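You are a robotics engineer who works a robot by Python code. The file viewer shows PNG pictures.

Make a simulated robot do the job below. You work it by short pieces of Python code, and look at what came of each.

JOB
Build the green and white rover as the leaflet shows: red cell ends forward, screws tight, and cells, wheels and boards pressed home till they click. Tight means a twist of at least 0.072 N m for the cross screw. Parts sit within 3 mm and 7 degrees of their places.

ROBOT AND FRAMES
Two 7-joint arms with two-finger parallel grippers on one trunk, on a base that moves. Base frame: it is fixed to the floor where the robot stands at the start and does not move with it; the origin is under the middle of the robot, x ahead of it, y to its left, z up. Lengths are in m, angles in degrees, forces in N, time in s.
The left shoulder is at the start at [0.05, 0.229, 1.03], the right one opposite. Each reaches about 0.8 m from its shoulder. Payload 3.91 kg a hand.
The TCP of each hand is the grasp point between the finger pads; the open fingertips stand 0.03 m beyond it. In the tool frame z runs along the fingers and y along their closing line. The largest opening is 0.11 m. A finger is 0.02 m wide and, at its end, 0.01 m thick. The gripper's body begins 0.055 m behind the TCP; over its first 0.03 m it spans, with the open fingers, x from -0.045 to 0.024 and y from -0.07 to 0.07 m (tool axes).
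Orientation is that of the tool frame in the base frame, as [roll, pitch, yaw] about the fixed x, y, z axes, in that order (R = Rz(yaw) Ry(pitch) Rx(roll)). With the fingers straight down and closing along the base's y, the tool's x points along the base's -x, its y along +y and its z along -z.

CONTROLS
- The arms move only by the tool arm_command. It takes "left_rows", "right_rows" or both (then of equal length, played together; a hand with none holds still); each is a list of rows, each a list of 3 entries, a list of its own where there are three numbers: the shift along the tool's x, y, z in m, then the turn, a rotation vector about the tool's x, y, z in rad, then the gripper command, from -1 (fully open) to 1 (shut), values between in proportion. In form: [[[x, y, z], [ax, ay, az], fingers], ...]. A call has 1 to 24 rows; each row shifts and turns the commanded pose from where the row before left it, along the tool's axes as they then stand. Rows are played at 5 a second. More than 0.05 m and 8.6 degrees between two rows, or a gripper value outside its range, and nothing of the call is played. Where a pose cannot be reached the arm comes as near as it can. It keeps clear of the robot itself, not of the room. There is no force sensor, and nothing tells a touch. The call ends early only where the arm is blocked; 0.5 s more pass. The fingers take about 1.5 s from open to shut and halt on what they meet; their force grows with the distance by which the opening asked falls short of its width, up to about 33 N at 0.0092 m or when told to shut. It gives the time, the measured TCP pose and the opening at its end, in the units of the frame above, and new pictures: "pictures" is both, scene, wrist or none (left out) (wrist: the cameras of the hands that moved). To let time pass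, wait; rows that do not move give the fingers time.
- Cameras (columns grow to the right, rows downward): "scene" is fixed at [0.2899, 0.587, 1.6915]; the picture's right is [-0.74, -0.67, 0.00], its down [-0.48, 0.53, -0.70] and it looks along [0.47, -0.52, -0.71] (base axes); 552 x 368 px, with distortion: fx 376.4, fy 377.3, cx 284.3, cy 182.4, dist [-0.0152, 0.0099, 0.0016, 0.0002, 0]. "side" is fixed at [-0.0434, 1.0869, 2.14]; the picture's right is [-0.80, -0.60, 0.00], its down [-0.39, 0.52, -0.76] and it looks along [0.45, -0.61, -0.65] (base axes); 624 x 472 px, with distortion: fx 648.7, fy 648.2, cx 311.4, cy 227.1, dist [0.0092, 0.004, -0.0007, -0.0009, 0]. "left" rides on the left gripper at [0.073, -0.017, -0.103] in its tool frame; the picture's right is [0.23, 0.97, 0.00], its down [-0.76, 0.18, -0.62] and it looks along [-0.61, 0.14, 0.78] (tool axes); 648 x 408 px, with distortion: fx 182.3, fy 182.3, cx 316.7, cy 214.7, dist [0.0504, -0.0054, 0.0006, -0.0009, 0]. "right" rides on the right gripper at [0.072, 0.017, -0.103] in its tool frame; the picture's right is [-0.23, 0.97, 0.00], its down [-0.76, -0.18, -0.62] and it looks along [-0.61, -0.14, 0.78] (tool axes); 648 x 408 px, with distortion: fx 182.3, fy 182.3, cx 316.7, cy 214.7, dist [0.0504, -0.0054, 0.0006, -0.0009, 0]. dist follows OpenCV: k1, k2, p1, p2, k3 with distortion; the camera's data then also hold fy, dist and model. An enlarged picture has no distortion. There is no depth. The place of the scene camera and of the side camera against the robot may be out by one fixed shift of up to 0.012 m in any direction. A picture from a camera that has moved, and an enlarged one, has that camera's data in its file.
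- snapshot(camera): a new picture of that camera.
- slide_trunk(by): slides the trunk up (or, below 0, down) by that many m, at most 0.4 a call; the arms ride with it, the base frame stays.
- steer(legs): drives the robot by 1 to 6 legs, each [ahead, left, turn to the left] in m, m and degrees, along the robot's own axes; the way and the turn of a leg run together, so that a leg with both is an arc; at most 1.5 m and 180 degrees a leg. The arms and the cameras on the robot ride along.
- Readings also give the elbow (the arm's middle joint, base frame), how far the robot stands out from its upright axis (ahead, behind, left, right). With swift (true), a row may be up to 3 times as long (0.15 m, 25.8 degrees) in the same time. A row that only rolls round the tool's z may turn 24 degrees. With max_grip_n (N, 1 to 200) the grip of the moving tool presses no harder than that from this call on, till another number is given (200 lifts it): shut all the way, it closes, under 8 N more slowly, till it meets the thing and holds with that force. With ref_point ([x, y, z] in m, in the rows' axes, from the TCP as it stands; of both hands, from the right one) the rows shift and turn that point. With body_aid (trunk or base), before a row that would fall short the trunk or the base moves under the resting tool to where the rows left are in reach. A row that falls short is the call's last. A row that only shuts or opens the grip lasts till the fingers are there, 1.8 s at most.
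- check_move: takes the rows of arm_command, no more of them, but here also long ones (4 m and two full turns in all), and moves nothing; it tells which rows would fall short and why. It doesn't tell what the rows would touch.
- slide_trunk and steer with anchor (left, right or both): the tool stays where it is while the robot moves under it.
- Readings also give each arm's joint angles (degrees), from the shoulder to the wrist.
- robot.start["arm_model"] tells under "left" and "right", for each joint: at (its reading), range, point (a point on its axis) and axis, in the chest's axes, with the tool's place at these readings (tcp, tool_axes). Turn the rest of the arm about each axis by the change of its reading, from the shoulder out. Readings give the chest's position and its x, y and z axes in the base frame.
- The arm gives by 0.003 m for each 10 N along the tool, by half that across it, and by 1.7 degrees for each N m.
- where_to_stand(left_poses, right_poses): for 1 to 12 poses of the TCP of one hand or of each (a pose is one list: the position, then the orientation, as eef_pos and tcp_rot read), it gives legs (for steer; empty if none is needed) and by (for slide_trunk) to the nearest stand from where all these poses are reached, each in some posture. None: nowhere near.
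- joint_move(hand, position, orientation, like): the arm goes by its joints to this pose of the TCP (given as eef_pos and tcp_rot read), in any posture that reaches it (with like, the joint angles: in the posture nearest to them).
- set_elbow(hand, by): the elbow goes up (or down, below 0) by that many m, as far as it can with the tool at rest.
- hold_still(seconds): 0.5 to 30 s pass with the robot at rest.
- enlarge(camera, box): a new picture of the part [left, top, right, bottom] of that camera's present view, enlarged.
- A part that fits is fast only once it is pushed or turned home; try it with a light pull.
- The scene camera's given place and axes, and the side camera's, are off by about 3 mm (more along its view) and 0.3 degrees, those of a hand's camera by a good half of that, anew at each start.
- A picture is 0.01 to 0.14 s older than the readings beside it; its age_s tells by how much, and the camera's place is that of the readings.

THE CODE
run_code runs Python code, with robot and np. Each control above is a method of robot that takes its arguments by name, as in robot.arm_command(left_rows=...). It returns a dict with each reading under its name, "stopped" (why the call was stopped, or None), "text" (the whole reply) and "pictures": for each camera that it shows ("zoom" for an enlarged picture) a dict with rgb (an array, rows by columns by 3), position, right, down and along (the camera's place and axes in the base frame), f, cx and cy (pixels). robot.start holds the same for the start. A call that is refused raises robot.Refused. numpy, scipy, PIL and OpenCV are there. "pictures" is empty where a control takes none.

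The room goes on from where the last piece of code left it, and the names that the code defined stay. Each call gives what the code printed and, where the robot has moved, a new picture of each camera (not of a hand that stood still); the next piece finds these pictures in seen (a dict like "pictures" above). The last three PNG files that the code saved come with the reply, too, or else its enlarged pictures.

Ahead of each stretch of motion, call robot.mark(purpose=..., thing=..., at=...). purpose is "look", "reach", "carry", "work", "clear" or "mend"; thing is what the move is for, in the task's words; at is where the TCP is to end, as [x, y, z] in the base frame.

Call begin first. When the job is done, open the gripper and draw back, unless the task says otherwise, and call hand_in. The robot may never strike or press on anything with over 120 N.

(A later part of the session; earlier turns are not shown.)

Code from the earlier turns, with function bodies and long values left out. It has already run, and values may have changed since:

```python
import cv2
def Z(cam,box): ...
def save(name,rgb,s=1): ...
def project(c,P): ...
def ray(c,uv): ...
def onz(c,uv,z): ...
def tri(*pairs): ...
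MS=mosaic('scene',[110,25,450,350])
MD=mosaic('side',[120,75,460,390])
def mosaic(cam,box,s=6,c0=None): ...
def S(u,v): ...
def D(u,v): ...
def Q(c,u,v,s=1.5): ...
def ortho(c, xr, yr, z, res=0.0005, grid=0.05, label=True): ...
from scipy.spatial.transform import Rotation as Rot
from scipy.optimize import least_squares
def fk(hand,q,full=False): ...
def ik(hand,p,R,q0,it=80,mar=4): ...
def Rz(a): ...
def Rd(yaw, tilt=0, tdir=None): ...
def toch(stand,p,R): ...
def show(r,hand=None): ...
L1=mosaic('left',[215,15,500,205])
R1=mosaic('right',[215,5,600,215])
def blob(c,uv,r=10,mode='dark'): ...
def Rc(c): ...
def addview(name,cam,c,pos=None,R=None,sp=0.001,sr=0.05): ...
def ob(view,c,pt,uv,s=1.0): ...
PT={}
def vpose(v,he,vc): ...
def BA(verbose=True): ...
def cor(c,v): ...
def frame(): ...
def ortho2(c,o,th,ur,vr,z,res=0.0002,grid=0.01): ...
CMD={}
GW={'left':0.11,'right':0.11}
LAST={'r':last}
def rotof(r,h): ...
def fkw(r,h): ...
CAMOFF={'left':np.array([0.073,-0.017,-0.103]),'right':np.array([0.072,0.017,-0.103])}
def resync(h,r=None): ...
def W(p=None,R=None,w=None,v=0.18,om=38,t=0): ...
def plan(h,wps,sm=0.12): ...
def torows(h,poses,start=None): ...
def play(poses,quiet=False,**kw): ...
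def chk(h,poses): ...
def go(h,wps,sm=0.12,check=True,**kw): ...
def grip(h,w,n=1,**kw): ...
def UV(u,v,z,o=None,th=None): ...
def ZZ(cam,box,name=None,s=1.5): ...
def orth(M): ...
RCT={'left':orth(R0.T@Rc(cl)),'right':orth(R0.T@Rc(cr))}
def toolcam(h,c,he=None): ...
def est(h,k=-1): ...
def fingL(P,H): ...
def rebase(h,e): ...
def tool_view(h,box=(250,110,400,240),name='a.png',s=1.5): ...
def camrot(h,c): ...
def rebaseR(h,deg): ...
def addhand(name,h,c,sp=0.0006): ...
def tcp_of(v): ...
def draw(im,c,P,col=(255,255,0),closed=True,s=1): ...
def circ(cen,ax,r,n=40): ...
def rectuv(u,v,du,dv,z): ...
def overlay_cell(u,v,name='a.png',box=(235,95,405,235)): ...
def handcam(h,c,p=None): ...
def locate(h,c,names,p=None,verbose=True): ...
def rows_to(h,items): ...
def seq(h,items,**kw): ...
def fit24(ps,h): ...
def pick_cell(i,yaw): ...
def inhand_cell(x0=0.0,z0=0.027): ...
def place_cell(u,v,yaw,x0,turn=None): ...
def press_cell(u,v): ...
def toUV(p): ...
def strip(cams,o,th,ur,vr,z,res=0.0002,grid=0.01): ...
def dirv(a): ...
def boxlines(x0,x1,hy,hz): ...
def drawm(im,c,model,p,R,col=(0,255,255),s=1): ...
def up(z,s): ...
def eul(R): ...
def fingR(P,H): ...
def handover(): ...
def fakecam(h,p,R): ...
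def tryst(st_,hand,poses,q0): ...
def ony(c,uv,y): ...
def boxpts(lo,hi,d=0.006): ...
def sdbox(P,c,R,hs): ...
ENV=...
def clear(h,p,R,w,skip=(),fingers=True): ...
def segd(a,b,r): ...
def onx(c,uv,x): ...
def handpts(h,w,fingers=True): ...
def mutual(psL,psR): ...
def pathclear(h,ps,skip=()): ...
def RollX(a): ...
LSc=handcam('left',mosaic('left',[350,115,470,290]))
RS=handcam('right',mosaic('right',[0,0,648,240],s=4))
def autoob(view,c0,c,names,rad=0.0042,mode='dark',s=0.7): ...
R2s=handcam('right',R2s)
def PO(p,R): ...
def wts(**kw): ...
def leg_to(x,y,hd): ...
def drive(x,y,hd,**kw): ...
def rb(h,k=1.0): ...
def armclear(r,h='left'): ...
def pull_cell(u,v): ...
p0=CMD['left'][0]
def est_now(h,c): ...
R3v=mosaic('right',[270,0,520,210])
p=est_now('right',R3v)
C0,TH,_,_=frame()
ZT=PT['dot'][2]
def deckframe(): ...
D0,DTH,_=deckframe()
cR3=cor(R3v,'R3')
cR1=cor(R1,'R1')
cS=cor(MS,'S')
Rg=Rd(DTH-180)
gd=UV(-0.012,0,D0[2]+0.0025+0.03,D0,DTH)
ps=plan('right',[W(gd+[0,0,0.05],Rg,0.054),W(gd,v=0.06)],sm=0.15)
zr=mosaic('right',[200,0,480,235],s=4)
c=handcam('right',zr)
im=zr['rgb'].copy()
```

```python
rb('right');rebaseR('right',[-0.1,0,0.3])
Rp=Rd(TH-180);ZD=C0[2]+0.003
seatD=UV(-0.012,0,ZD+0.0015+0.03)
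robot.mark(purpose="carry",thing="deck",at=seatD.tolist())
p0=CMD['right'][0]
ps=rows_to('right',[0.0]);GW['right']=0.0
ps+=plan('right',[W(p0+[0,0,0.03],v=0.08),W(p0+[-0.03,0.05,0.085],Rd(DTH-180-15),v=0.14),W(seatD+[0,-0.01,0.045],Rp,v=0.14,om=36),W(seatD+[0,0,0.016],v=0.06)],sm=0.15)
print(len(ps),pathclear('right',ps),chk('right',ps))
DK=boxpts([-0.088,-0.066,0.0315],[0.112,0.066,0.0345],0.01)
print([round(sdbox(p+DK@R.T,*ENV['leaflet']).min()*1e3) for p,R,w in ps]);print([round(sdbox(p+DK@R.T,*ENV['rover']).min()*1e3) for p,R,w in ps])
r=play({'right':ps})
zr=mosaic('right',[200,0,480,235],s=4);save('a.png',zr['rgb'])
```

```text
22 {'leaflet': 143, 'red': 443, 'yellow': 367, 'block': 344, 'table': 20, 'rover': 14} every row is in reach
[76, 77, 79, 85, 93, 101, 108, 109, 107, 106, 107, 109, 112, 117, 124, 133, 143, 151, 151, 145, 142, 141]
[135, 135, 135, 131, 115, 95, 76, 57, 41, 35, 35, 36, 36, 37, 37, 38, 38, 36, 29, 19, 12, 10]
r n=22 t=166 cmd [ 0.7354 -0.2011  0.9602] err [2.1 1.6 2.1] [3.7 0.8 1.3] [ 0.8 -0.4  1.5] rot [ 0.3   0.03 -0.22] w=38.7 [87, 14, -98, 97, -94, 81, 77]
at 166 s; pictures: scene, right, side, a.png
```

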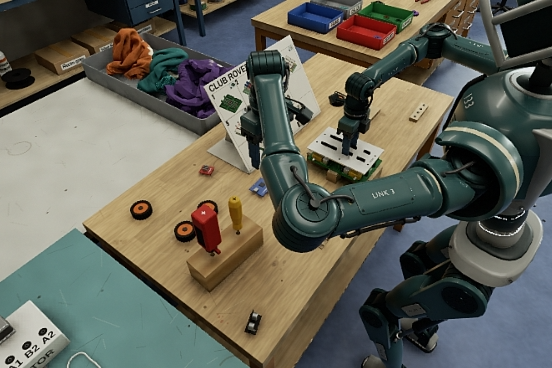

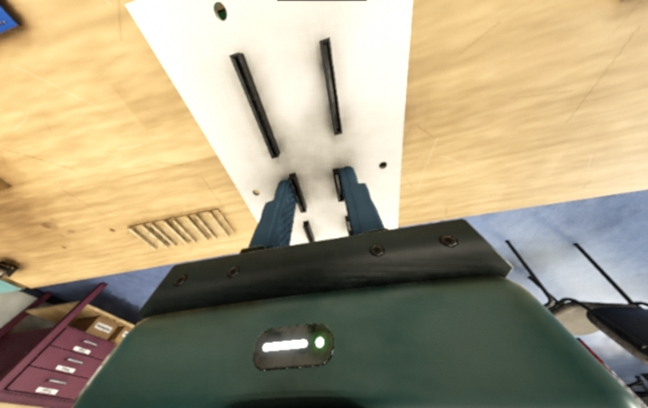

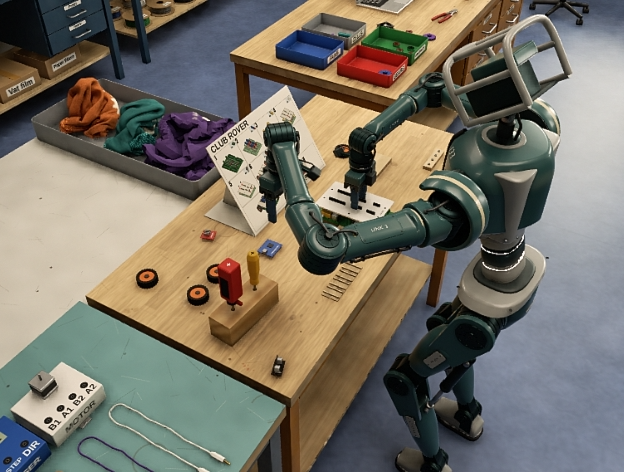

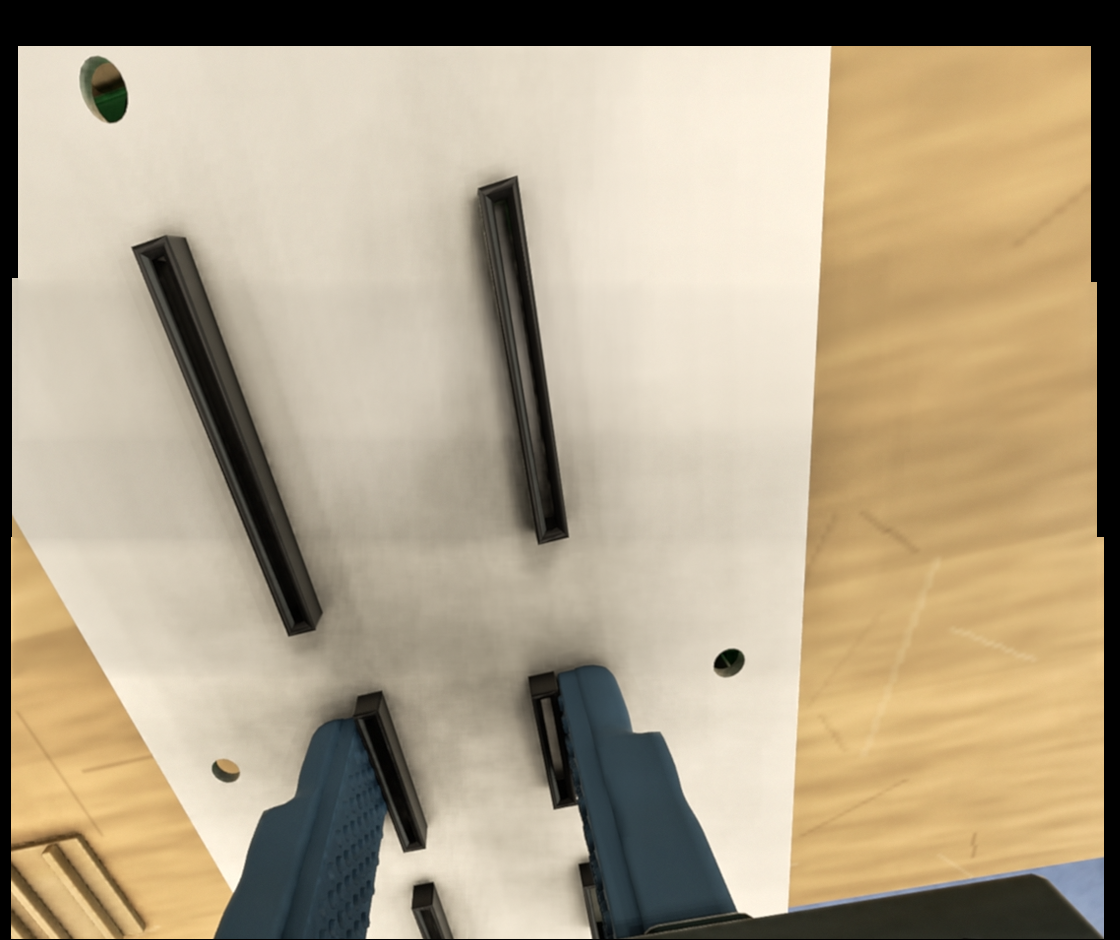

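```python
def pnp(c,model,uvs,p0,R0_,sp=0.005,sr=(1,1,1),s=0.7):
    model=np.array(model,float)
    def res(x):
        R=Rot.from_rotvec(np.radians(x[3:])).as_matrix()@R0_
        return np.r_[((project(c,p0+x[:3]+model@R.T)-np.array(uvs))/s).ravel(),x[:3]/sp,x[3:]/np.array(sr)]
    so=least_squares(res,np.zeros(6),x_scale=[1e-3]*3+[.1]*3);x=so.x
    print('pnp d',(x[:3]*1e3).round(2),x[3:].round(2),'res',np.abs(so.fun[:-6]*s).max().round(2))
    return p0+x[:3],Rot.from_rotvec(np.radians(x[3:])).as_matrix()@R0_
def edgefit(c,P,rad,normal=(0,0,1)):
    # centre of a hole's rim on a bright plate
    uv=project(c,P)[0];rim=project(c,circ(P,normal,rad*1.7));x0,y0=np.floor(rim.min(0)).astype(int);x1,y1=np.ceil(rim.max(0)).astype(int)
    w=c['rgb'][y0:y1+1,x0:x1+1].astype(float);bg=np.median(np.r_[w[0],w[-1],w[:,0],w[:,-1]],0)
    m=(np.abs(w-bg).max(2)>28).astype(np.uint8);cs_,_=cv2.findContours(m,cv2.RETR_EXTERNAL,cv2.CHAIN_APPROX_NONE)
    k=cv2.convexHull(max(cs_,key=cv2.contourArea));M=cv2.moments(k);return (x0+M['m10']/M['m00'],y0+M['m01']/M['m00'])
tc=toolcam('right',zr);RDt=np.diag([1.,-1,-1]);DH=[[-0.0089,0.0531,0],[-0.0089,-0.0531,0],[0.0891,0.024,0]]
pd=np.array([0.0115,0,0.0315])
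uvs=[edgefit(tc,pd+RDt@h_,0.0028) for h_ in DH];print(np.round(uvs,1))
pd,RDt=pnp(tc,DH,uvs,pd,RDt,sr=(0.3,1,0.5))
def tablereg(c,ref,box,mask=None,res=0.0004):
    xs=np.arange(box[0],box[1],res);ys=np.arange(box[2],box[3],res);X,Y=np.meshgrid(xs,ys,indexing='ij');P=np.stack([X.ravel(),Y.ravel(),np.full(X.size,ZT)],1)
    def o(c):
        uv=project(c,P).astype(np.float32);g=cv2.remap(np.log(c['rgb'].astype(np.float32).mean(2)+5),uv[:,0].reshape(X.shape),uv[:,1].reshape(X.shape),cv2.INTER_LINEAR,borderValue=0)
        return cv2.GaussianBlur(g,(0,0),1.0)-cv2.GaussianBlur(g,(0,0),5)
    a,b=o(c),o(ref);m=12
    cc=cv2.matchTemplate(b,a[m:-m,m:-m],cv2.TM_CCOEFF_NORMED);i,j=np.unravel_index(cc.argmax(),cc.shape);i=np.clip(i,1,2*m-1);j=np.clip(j,1,2*m-1)
    f=lambda l,c_,r_:(l-r_)/(2*(l-2*c_+r_))
    d=np.array([i-m+f(*cc[i-1:i+2,j]),j-m+f(*cc[i,j-1:j+2])])*res
    return np.array([(box[0]+box[1])/2,(box[2]+box[3])/2,ZT]),d,cc.max()
RW=mosaic('right',[0,0,648,250],s=4);cw=handcam('right',RW);cL1=cor(L1,'L1')
for ref,box in[(cR1,(0.66,0.72,-0.38,-0.32)),(cR1,(0.62,0.68,-0.48,-0.39)),(cR1,(0.70,0.76,-0.46,-0.38)),(cL1,(0.70,0.78,-0.07,0.0)),(cL1,(0.66,0.72,-0.10,-0.03)),(cL1,(0.67,0.75,0.07,0.15)),(cL1,(0.605,0.67,0.11,0.17))]:
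    print(box,tablereg(cw,ref,box))
print(cw['position'])
```

```text
[[225.4 770.2]
 [728.7 662.4]
 [103.4  89.2]]
pnp d [0.55 0.02 0.52] [ 0.07  0.32 -0.09] res 0.15
(0.66, 0.72, -0.38, -0.32) (array([ 0.69  , -0.35  ,  0.8491]), array([0.0001, 0.0001]), np.float32(0.95453817))
(0.62, 0.68, -0.48, -0.39) (array([ 0.65  , -0.435 ,  0.8491]), array([0.0003, 0.0004]), np.float32(0.93461293))
(0.7, 0.76, -0.46, -0.38) (array([ 0.73  , -0.42  ,  0.8491]), array([-0.0001,  0.0003]), np.float32(0.93722063))
(0.7, 0.78, -0.07, 0.0) (array([ 0.74  , -0.035 ,  0.8491]), array([ 0.0005, -0.0004]), np.float32(0.22195756))
(0.66, 0.72, -0.1, -0.03) (array([ 0.69  , -0.065 ,  0.8491]), array([ 0.0022, -0.0008]), np.float32(0.5504783))
(0.67, 0.75, 0.07, 0.15) (array([0.71  , 0.11  , 0.8491]), array([ 0.0007, -0.0006]), np.float32(0.958032))
(0.605, 0.67, 0.11, 0.17) (array([0.6375, 0.14  , 0.8491]), array([ 0.0009, -0.0009]), np.float32(0.89297473))
[ 0.8116 -0.2105  1.0646]
at 166 s; pictures: 482_zoom.png, 483_zoom.png, 484_zoom.png
```

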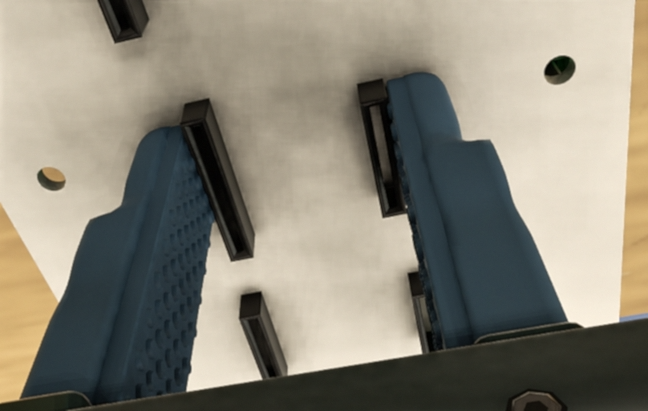

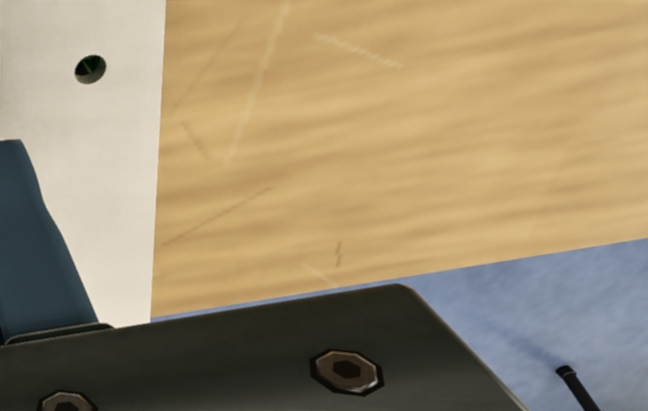

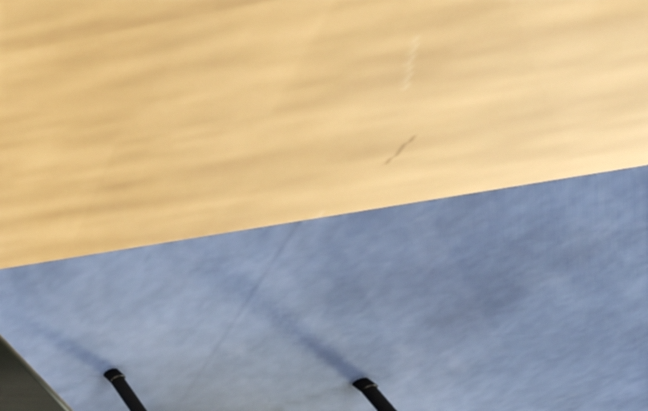

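```python
pe=est('right')[0]+[0.0002,0,-0.0004];Re=orth(Rc(RW)@RCT['right'].T)
CMD['right']=(pe,Re)
Rp=Rz(TH)@RDt.T;seatD=np.array([C0[0],C0[1],ZD])-Rp@pd
print((seatD-pe)*1e3,np.degrees(Rot.from_matrix(Rp@Re.T).as_rotvec()))
r=go('right',[W(seatD+[0,0,0.011],Rp,v=0.02),W(seatD+[0,0,-0.002],v=0.012)],sm=0.08,check=False)
zr=mosaic('right',[200,0,480,235],s=4)
def crop(im,uv,r_): u,v=map(int,uv);return im[max(v-r_,0):max(v-r_,0)+2*r_,u-r_:u+r_]
save('a.png',np.concatenate([crop(zr['rgb'],uv,55) for uv in uvs],1),4);print((est('right')[0]-seatD)*1e3)
```

```text
[ -2.2906  -0.5853 -16.6035] [-0.4948  0.2479  0.1028]
r n=9 t=168 cmd [ 0.7356 -0.201   0.9428] err [0.2 0.9 3.6] [ 1.1 -0.4  3.1] [-1.4 -0.5  3.4] rot [ 0.   -0.33 -0.03] w=38.7 [86, 14, -99, 97, -95, 80, 77]
[-0.029   0.0088  1.3671]
at 168 s; pictures: scene, right, side, a.png
```

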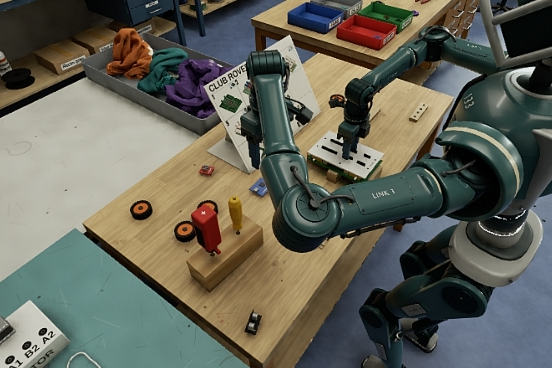

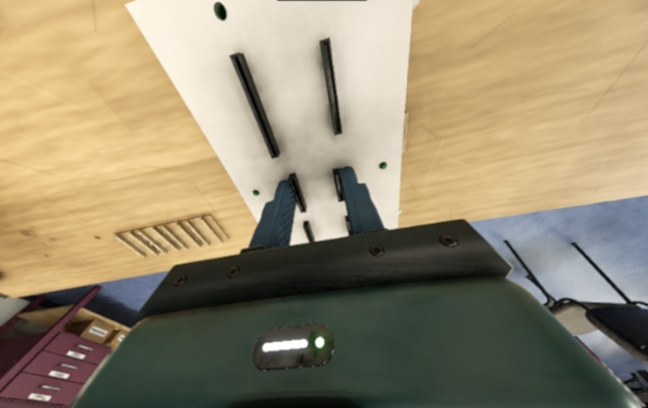

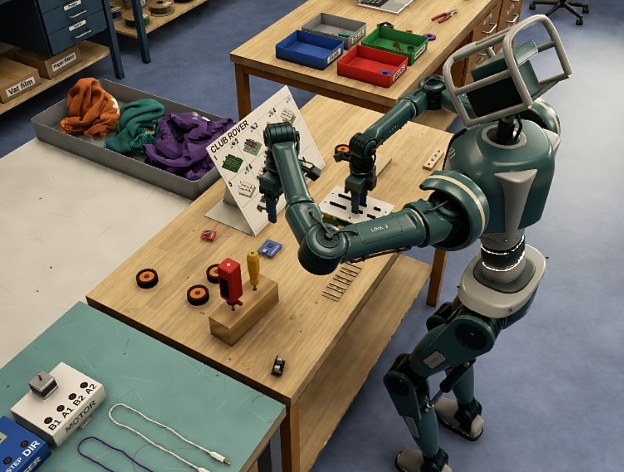

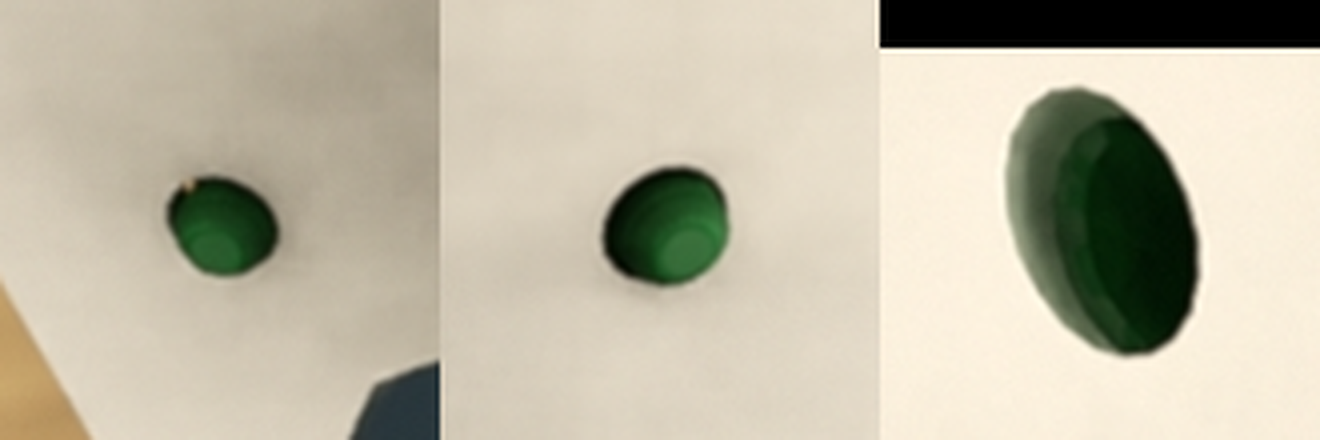

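```python
LD=mosaic('left',[320,105,500,235]);pLD=est_now('left',LD);cLD=handcam('left',LD,pLD);save('a.png',LD['rgb'])
save('b.png',LSc['rgb'][350:1050],1)
```

```text
at 168 s; pictures: a.png, b.png
```

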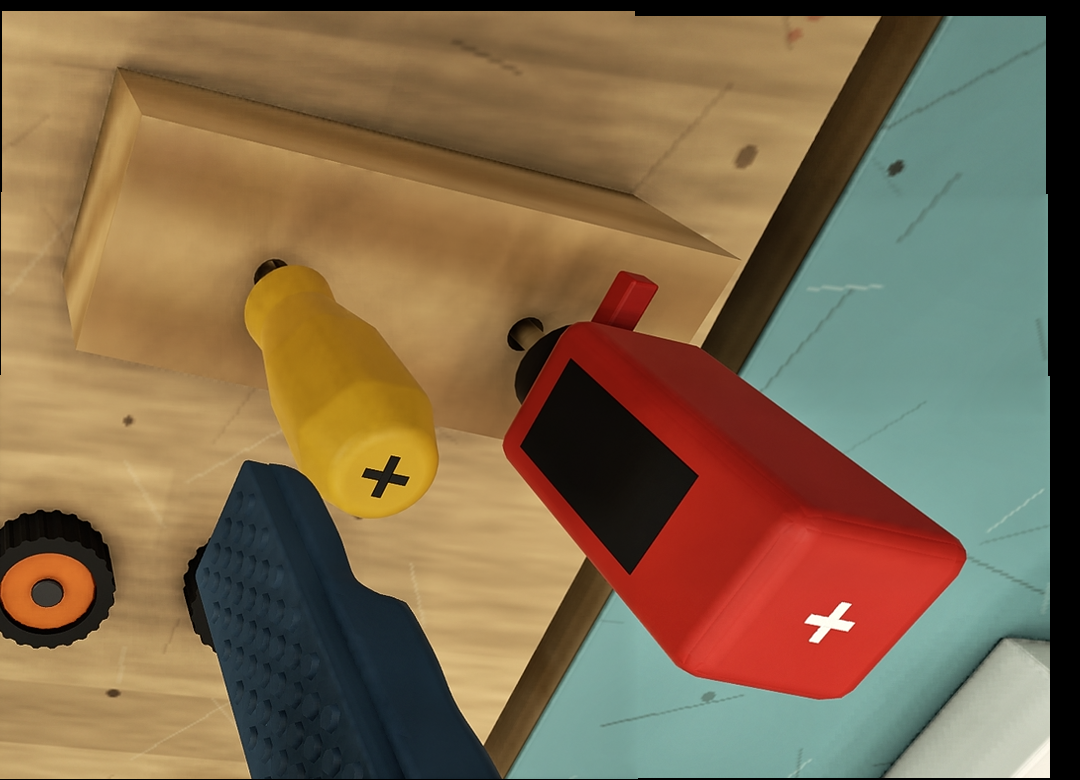

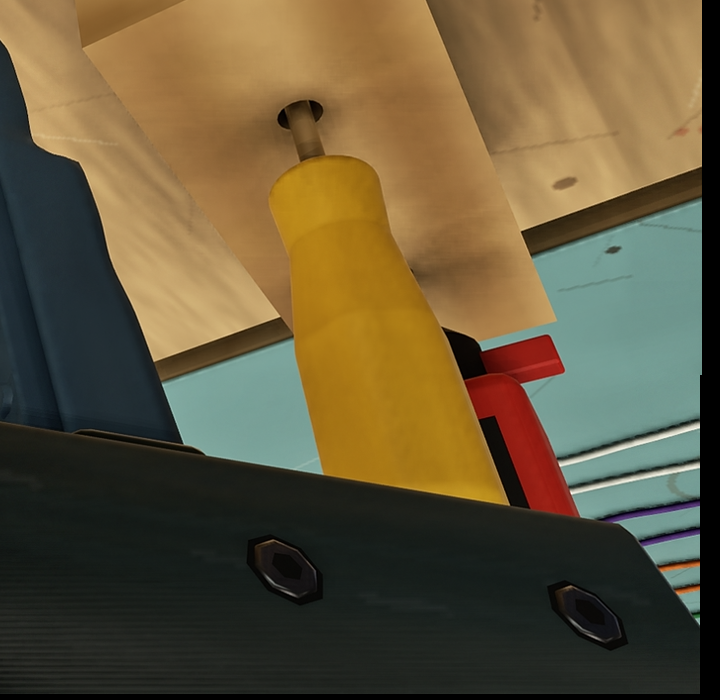

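```python
cS=cor(MS,'S');cD=cor(MD,'D');cL1=cor(L1,'L1')
print(tablereg(cLD,cL1,(0.67,0.72,0.2,0.27)),tablereg(cLD,cS,(0.66,0.72,0.25,0.36)))
RT,_e=tri((cLD,(829,623)),(cS,S(538,1083)[1]),(cD,D(637,1111)[1]));print('top',RT,_e)
RH,_e=tri((cLD,(526,334)),(cS,S(591,1325)[1]),(cD,D(663,1375)[1]));print('hole',RH,_e)
print('slide tip',tri((cLD,(657,284)),(cS,S(639,1304)[1]),(cD,D(719,1338)[1])))
for uv in[(571,359),(521,446),(698,476),(631,573)]: print(ony(cLD,uv,RT[1]-0.021))
save('a.png',np.concatenate([ortho2(c,RT,0,(-0.035,0.035),(-0.035,0.035),RT[2],res=0.00016) for c in(cLD,cS)],1))
S0=(PT['sc0']+PT['sc3'])/2
save('b.png',np.concatenate([ortho2(c,S0,TH+90,(-0.06,0.06),(-0.015,0.015),PT['sc0'][2]+0.001,res=0.00015) for c in(R2s,cor(R3v,'R3'),cor(R1,'R1'),cS)],1))
print([PT['sc%d'%i] for i in range(4)])
```

```text
(array([0.695 , 0.235 , 0.8491]), array([0.0053, 0.0052]), np.float32(0.11557029)) (array([0.69  , 0.305 , 0.8491]), array([0.0008, 0.0003]), np.float32(0.1348032))
top [0.764  0.3243 1.0753] [0.00023798114877503785, 9.059949012994397e-05, 0.00027508243934371924]
hole [0.7656 0.3254 0.9188] [0.00037481518495859154, 0.00019819720863332012, 0.0004150514805694774]
slide tip (array([0.7314, 0.3238, 0.9646]), [0.0013377091803947153, 0.0014943268898377406, 0.0010449003289412146])
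[0.7518 0.3033 0.981 ]
[0.7773 0.3033 0.9816]
[0.7513 0.3033 1.0446]
[0.7767 0.3033 1.0452]
[array([ 0.7042, -0.5911,  0.8669]), array([ 0.7071, -0.6209,  0.8672]), array([ 0.7105, -0.6507,  0.8667]), array([ 0.7136, -0.6806,  0.8667])]
at 168 s; pictures: a.png, b.png
```

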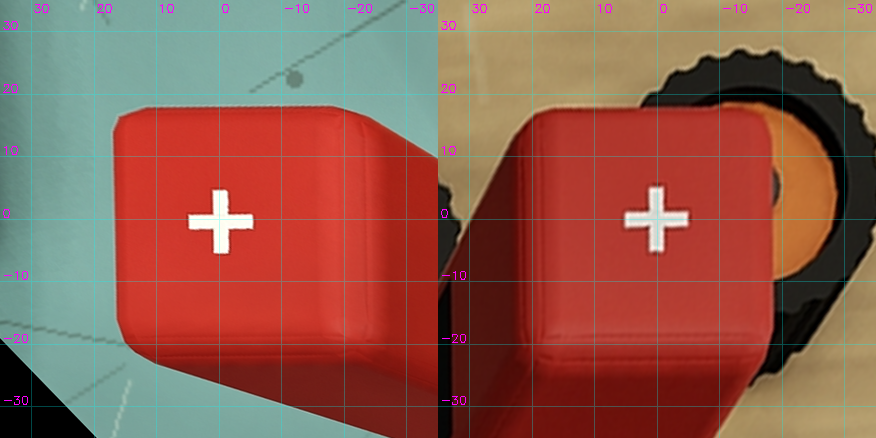

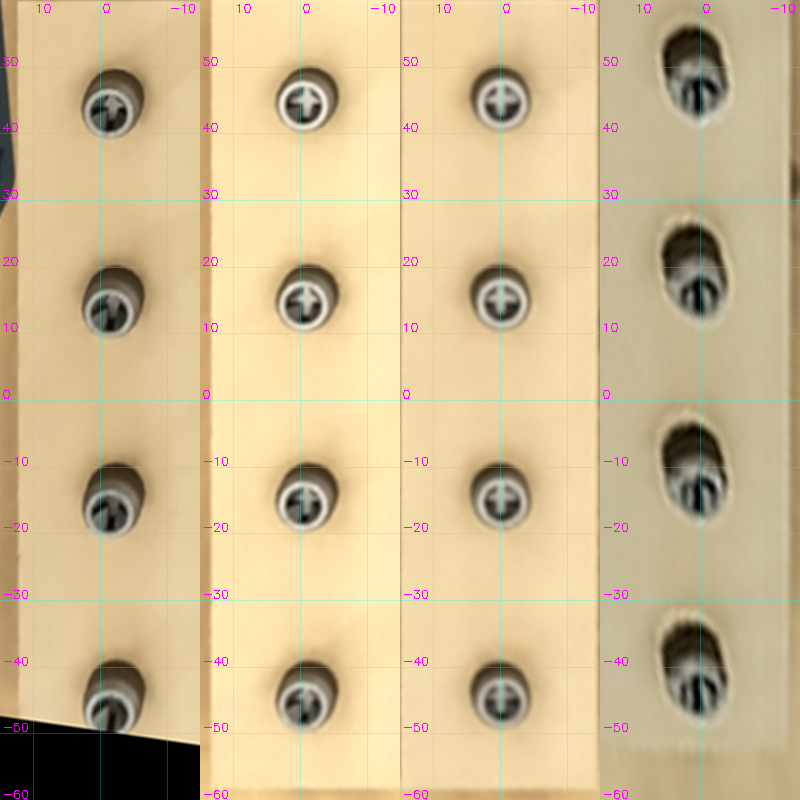

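```python
CMD['left']=(pLD,orth(Rc(LD)@RCT['left'].T))
SC=[np.array([*PT['sc%d'%i][:2],0.8685])+0.0003*dirv(TH+180) for i in range(4)]
RS_=Rd(TH-180);p0=CMD['right'][0]
robot.mark(purpose="reach",thing="screw",at=(SC[0]+[0,0,0.026]).tolist())
psR=plan('right',[W(p0+[0,0,0.003],w=0.05,t=0.3),W(t=0.3),W(p0+[0,0,0.04],v=0.12),W(SC[0]+[0,0.03,0.11],RS_,0.016),W(SC[0]+[0,0,0.042],v=0.12)],sm=0.12)
gD=np.array([0.7642,0.3245,1.035]);p1=CMD['left'][0]
psL=plan('left',[W((p1+gD)/2*[1,1,0]+[0,0,1.15],Rd(90),0.062,om=42),W(gD+[0,0,0.095],Rd(180),om=42)],sm=0.08)
print(len(psL),len(psR),chk('left',psL),chk('right',psR),pathclear('left',psL),pathclear('right',psR))
r=play({'left':psL,'right':psR});print(r['left_elbow'])
zl=Z('left',[235,100,415,235]);c=handcam('left',zl);im=up(zl,1.4)
draw(im,c,RT+np.array([[.02,.02,0],[.02,-.02,0],[-.02,-.02,0],[-.02,.02,0]]),(0,255,255),s=1.4);save('a.png',im)
zr=Z('right',[265,125,373,193]);c=handcam('right',zr);im=up(zr,1.6)
for s_ in SC[:2]: draw(im,c,circ(s_,[0,0,1],0.0036),(0,255,255),s=1.6)
save('b.png',im)
```

```text
23 20 every row is in reach every row is in reach {'leaflet': 301, 'red': 21, 'yellow': 55, 'block': 181, 'table': 251, 'rover': 309} {'leaflet': 200, 'red': 443, 'yellow': 367, 'block': 339, 'table': 32, 'rover': -3}
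l n=23 t=173 cmd [0.7642 0.3245 1.13  ] err [-0.5 -1.3  0.8] [-1.   0.3  0.4] [-0.6  0.3  0.6] rot [-0.3  0.1  0.3] w=62.8 [107, 76, -91, 79, -89, 106, 4]
r n=23 t=173 cmd [ 0.7039 -0.5911  0.9105] err [-1.  -0.5  0.4] [-0.1  1.1  1.3] [-1.   1.   1.1] rot [-0.23  0.28 -0.12] w=16.0 [86, 78, -106, 111, -98, 72, 28]
[0.4746, 0.3212, 1.2405]
at 173 s; pictures: scene, right, left, side, a.png, b.png
```

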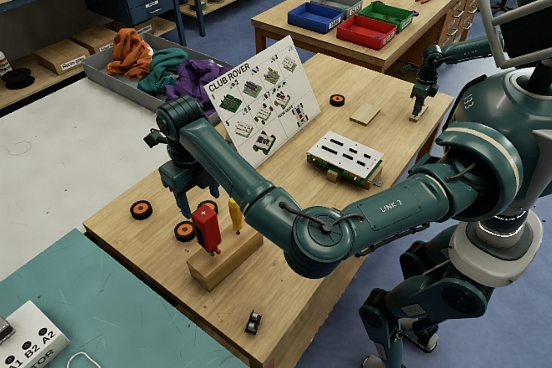

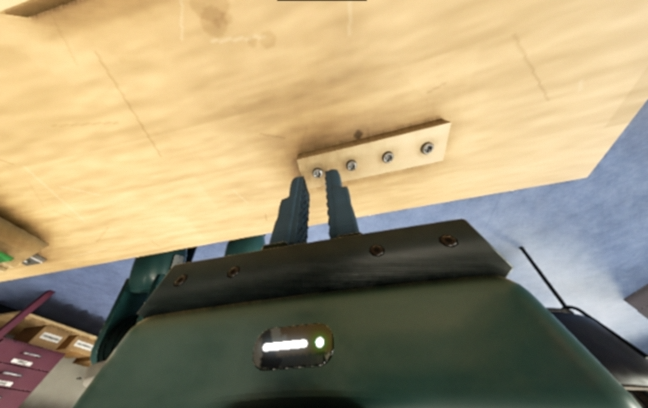

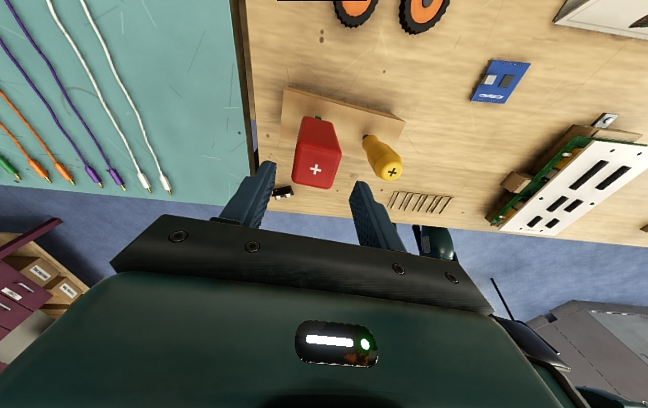

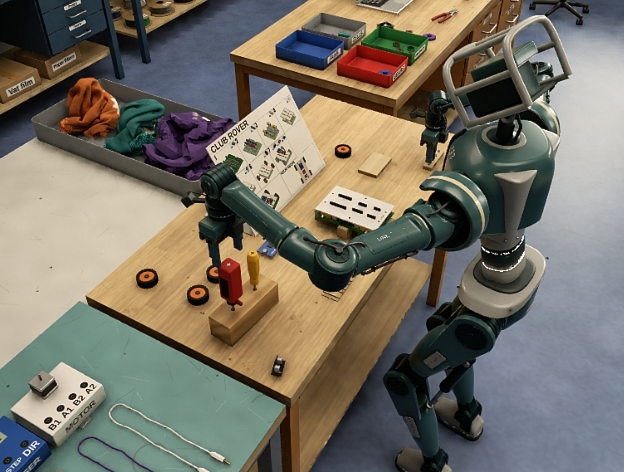

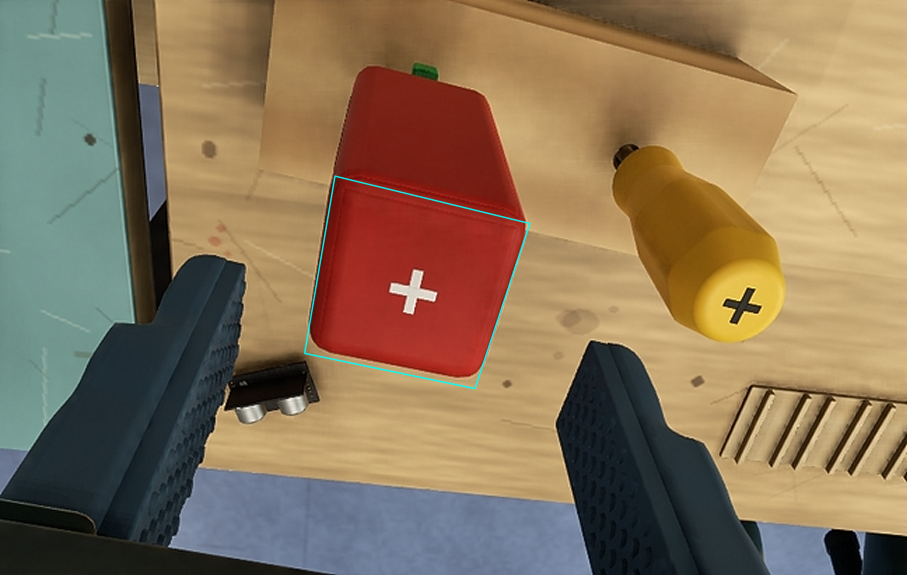

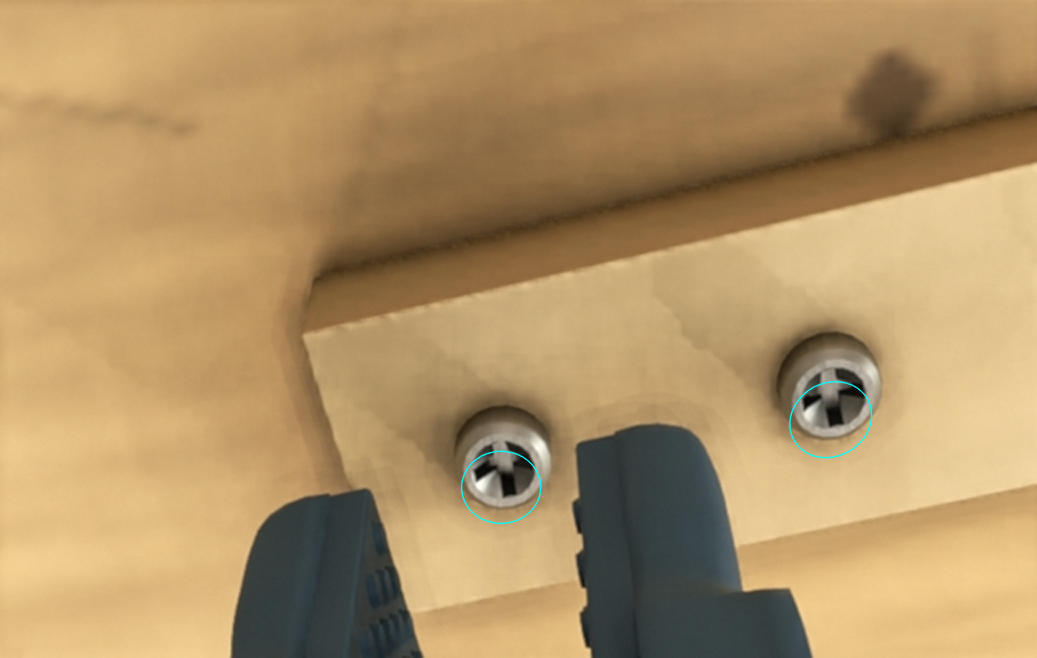

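```python
cz=handcam('right',zr);R2c=cor(R2s,'R2');cR1=cor(R1,'R1')
s0,e0=tri(Q(cz,503,473,1.6),(R2c,(166,141)),(cR1,(322,708.5)));s1,e1=tri(Q(cz,833,401,1.6),(R2c,(193,239)),(cR1,(262,732.5)))
print(s0,e0,s1,e1)
print('holder top',tri(Q(cz,304,333,1.6),(R2c,(217,71))),'bottom',tri(Q(cz,317,281,1.6),(R2c,(218,45))))
print('from this view, bottom on the bench',onz(cz,Q(cz,317,281,1.6)[1],ZT))
b=onz(cz,Q(cz,317,281,1.6)[1],ZT);o,d=ray(cz,Q(cz,304,333,1.6)[1]);t=((b-o)[:2]@d[:2])/(d[:2]@d[:2]);print('top',o+t*d)
```

```text
[ 0.7048 -0.5914  0.8673] [9.716743945637536e-05, 0.0005902946447573884, 0.0005376076846876246] [ 0.708  -0.6213  0.8669] [0.00016387512421533914, 0.000668836789532087, 0.0005634967281525719]
holder top (array([ 0.7188, -0.5754,  0.8639]), [0.00011687479171843935, 0.00011687479171834279]) bottom (array([ 0.7182, -0.5755,  0.8505]), [2.7549974952815996e-05, 2.754997495257977e-05])
from this view, bottom on the bench [ 0.7177 -0.5753  0.8491]
top [ 0.7178 -0.5751  0.8618]
at 173 s; pictures: none, as the robot has not moved
```

```python
rb('right');rb('left');rebaseR('left',[-0.2,0.1,0.2]);rebaseR('right',[-0.15,0.2,-0.1])
dS=np.array([0.7046,-0.5913])-PT['sc0'][:2]
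SC=[np.array([*(PT['sc%d'%i][:2]+dS),0.8668]) for i in range(4)]
gS=lambda i: np.array([*SC[i][:2],0.8627+0.03])
psR=rows_to('right',[[W(gS(0),RS_,v=0.02)]]);psL=rows_to('left',[[W(gD,Rd(180),v=0.09)]])
n=max(len(psR),len(psL));psR+=[psR[-1]]*(n-len(psR));psL+=[psL[-1]]*(n-len(psL))
psR+=[(psR[-1][0],psR[-1][1],0.0)];psL+=[(psL[-1][0],psL[-1][1],0.0)]
r=play({'left':psL,'right':psR})
zr=Z('right',[265,150,373,218]);save('b.png',zr['rgb'],1.4)
```

```text
l n=8 t=176 cmd [0.7642 0.3245 1.035 ] err [-0.2  0.5 -2.4] [ 0.2  1.2 -2.1] [-0.2 -1.3 -1.3] rot [ 0.1 -0.2 -0.4] w=42.1 [95, 79, -94, 82, -89, 91, 4]
r n=8 t=176 cmd [ 0.7046 -0.5913  0.8927] err [-0.8 -0.9  0.8] [-0.8  0.   0.7] [-1.8 -1.6 -0.1] rot [ 0.11 -0.09 -0.12] w=7.9 [84, 77, -107, 109, -99, 68, 28]
at 176 s; pictures: scene, right, left, side, b.png
```

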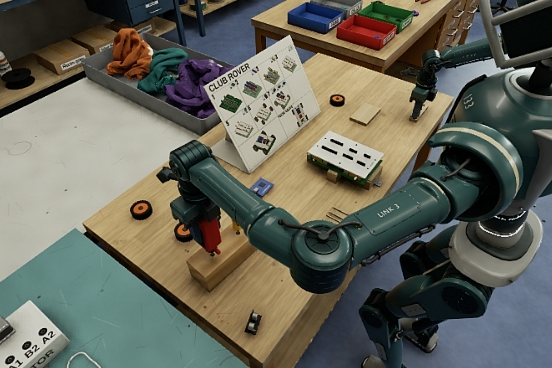

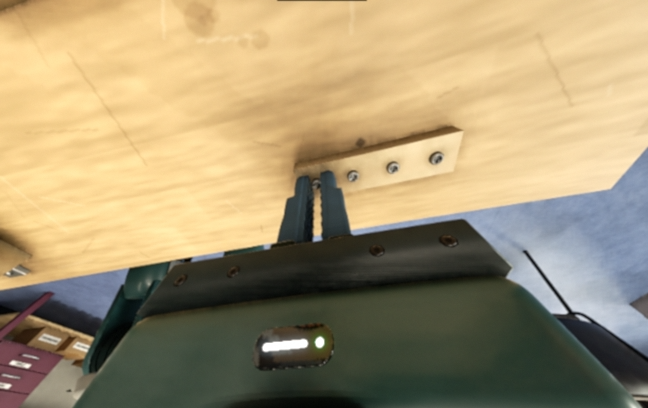

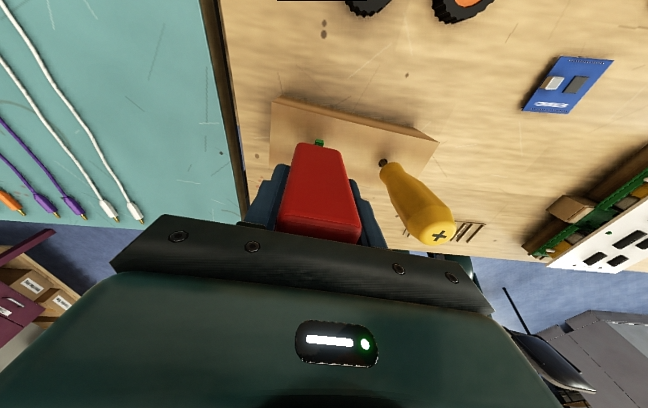

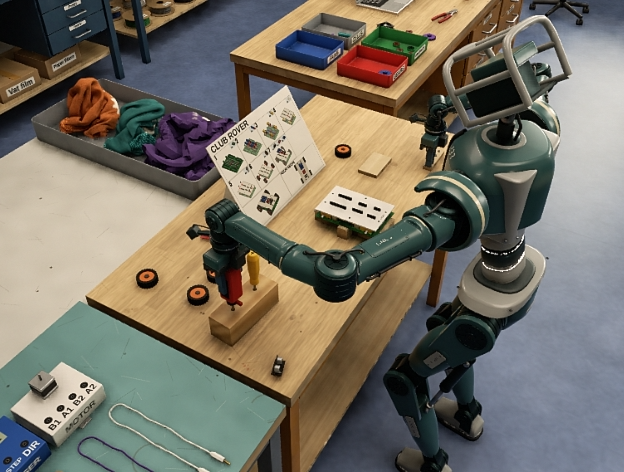

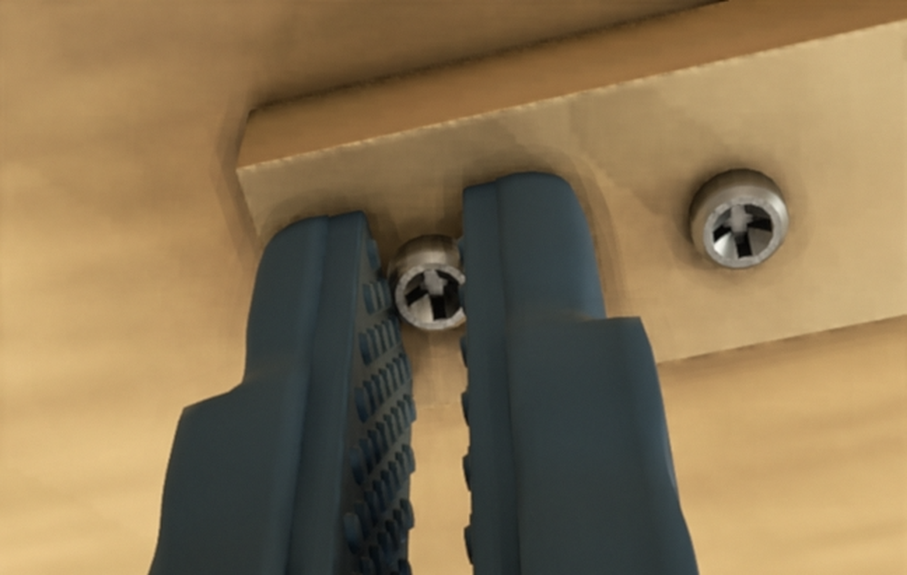

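```python
ZD=0.9137
HOLE={'BP':UV(0.0891,0.024,ZD),'FP':UV(-0.0891,0.024,ZD),'BM':UV(0.0891,-0.024,ZD),'FM':UV(-0.0891,-0.024,ZD)}
robot.mark(purpose="carry",thing="screw",at=(HOLE['BP']+[0,0,0.036]).tolist())
p0=CMD['right'][0];hv=HOLE['BP']+[0,0,0.048]
psR=plan('right',[W(p0+[0,0,0.018],v=0.04),W(p0+[0.01,0.04,0.08],v=0.16),W(hv+[-0.005,-0.02,0.025],v=0.2),W(hv,v=0.06)],sm=0.12)
p1=CMD['left'][0]
psL=plan('left',[W(p1+[0.0005,0.0005,0.09],v=0.07),W([0.69,0.29,1.135],v=0.12),W([0.68,0.14,1.135],v=0.15)],sm=0.12)
print(len(psL),len(psR),chk('left',psL),chk('right',psR),pathclear('left',psL,('red',)),pathclear('right',psR))
r=play({'left':psL,'right':psR})
zr=Z('right',[275,140,383,208]);save('b.png',zr['rgb'],1.5)
zl=Z('left',[275,95,383,163]);save('a.png',zl['rgb'],1.5)
```

```text
17 19 every row is in reach every row is in reach {'leaflet': 341, 'yellow': 40, 'block': 89, 'table': 159, 'rover': 321} {'leaflet': 123, 'red': 413, 'yellow': 339, 'block': 314, 'table': 16, 'rover': 16}
l n=19 t=180 cmd [0.68  0.14  1.135] err [-0.8  0.1 -1.1] [-0.3 -0.1 -0.8] [-0.5 -1.1 -1.3] rot [ 0.1 -0.2 -0.4] w=42.1 [107, 79, -86, 121, -77, 106, 44]
r n=19 t=180 cmd [ 0.8333 -0.1663  0.9617] err [-1.3 -1.8  0.4] [-0.7 -1.7  0.8] [-1.3 -1.5 -1. ] rot [ 0.1   0.01 -0.12] w=7.9 [86, 2, -96, 67, -91, 82, 58]
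at 180 s; pictures: scene, right, left, side, b.png, a.png
```

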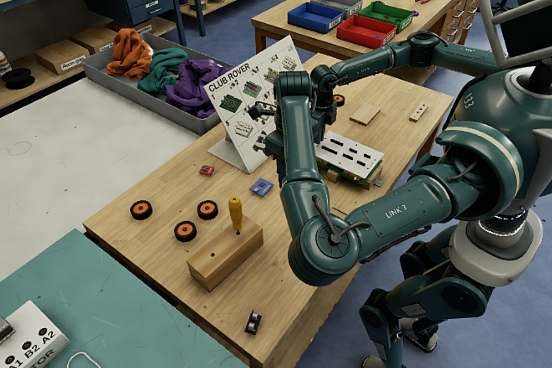

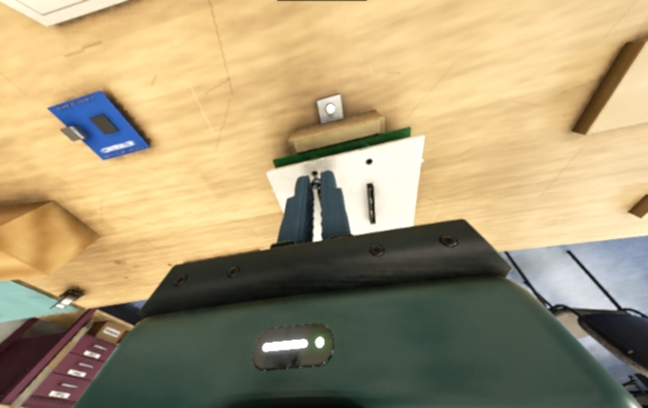

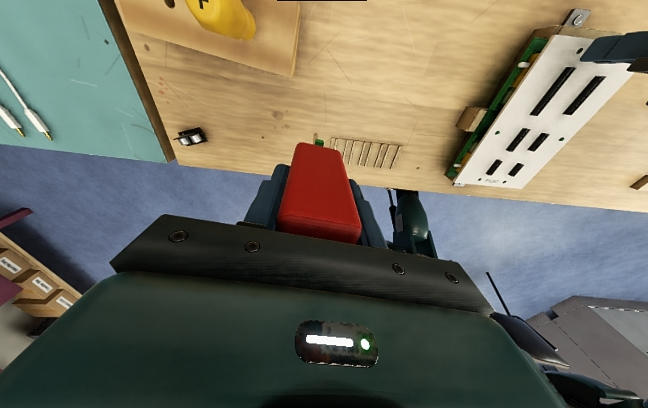

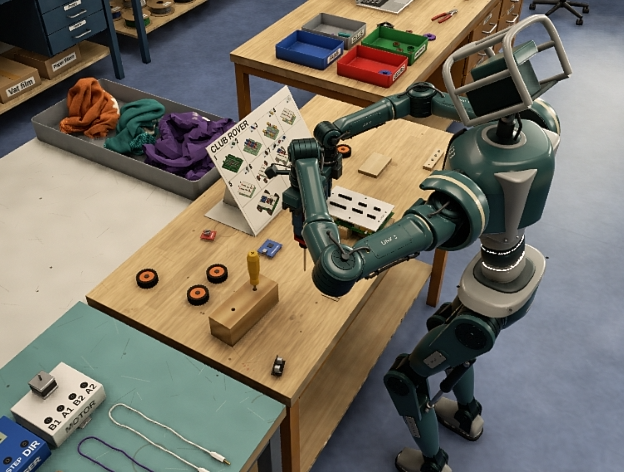

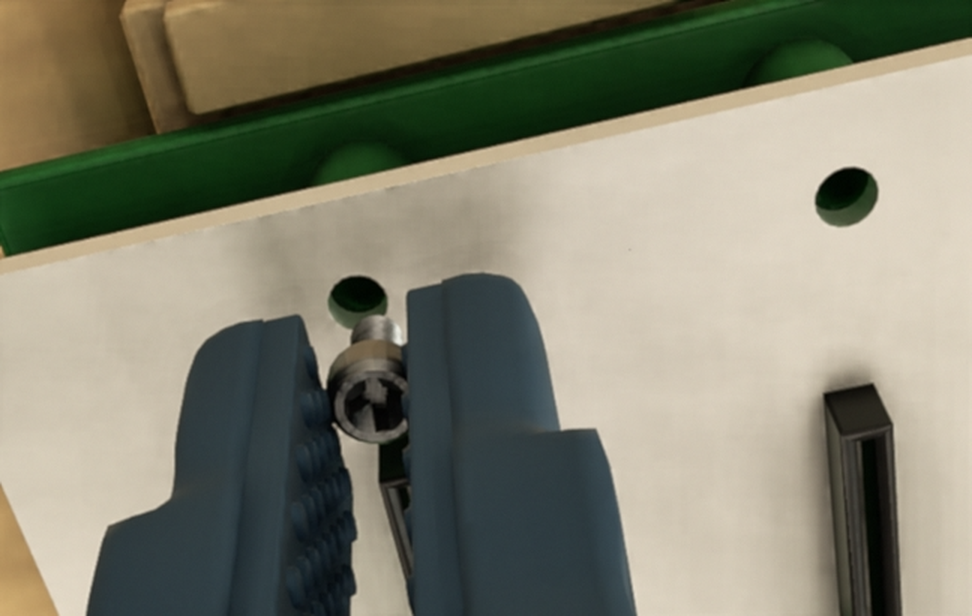

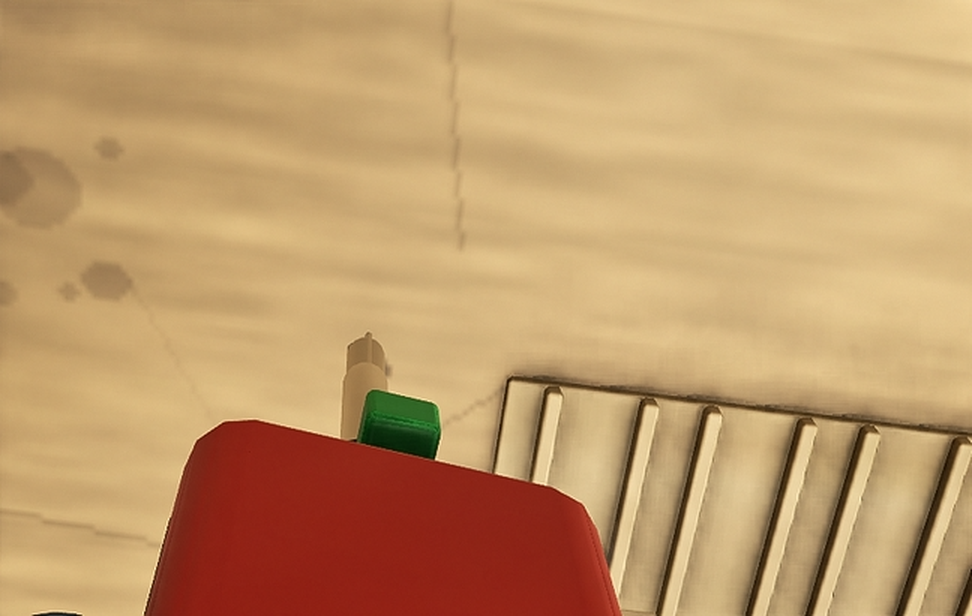

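```python
tc=toolcam('right',zr)
def q(u,v,s=1.5): return ((u+.5)/s-.5,(v+.5)/s-.5)
hd=onz(tc,q(372,407),0.0264);print('head',hd*1e3)
for z_ in(0.036,0.038,0.040,0.042): print(z_,onz(tc,q(377,338),z_)*1e3)
def holes_tool(h,c,uvs):
    tc=toolcam(h,c);f=lambda z_:np.linalg.norm(onz(tc,uvs[0],z_)-onz(tc,uvs[1],z_))-0.048
    from scipy.optimize import brentq
    z_=brentq(f,0.0,0.3);return onz(tc,uvs[0],z_),onz(tc,uvs[1],z_)
print(np.array(holes_tool('right',zr,[q(358,302),q(846,196)]))*1e3, RS_.T@(HOLE['BP']-est('right')[0])*1e3)
zl2=Z('left',[550,10,648,72]);save('a.png',zl2['rgb'],1.5)
zs=Z('side',[270,220,350,280]);save('b.png',zs['rgb'],1.3)
```

```text
head [ 1.245  -0.2369 26.4   ]
0.036 [ 2.9254  0.6121 36.    ]
0.038 [ 1.924   0.3759 38.    ]
0.04 [ 0.9226  0.1398 40.    ]
0.042 [-0.0789 -0.0964 42.    ]
[[ 0.9155 -1.8124 48.576 ]
 [ 0.9307 46.1876 48.576 ]] [ 1.2653 -1.529  48.0824]
at 180 s; pictures: a.png, b.png
```

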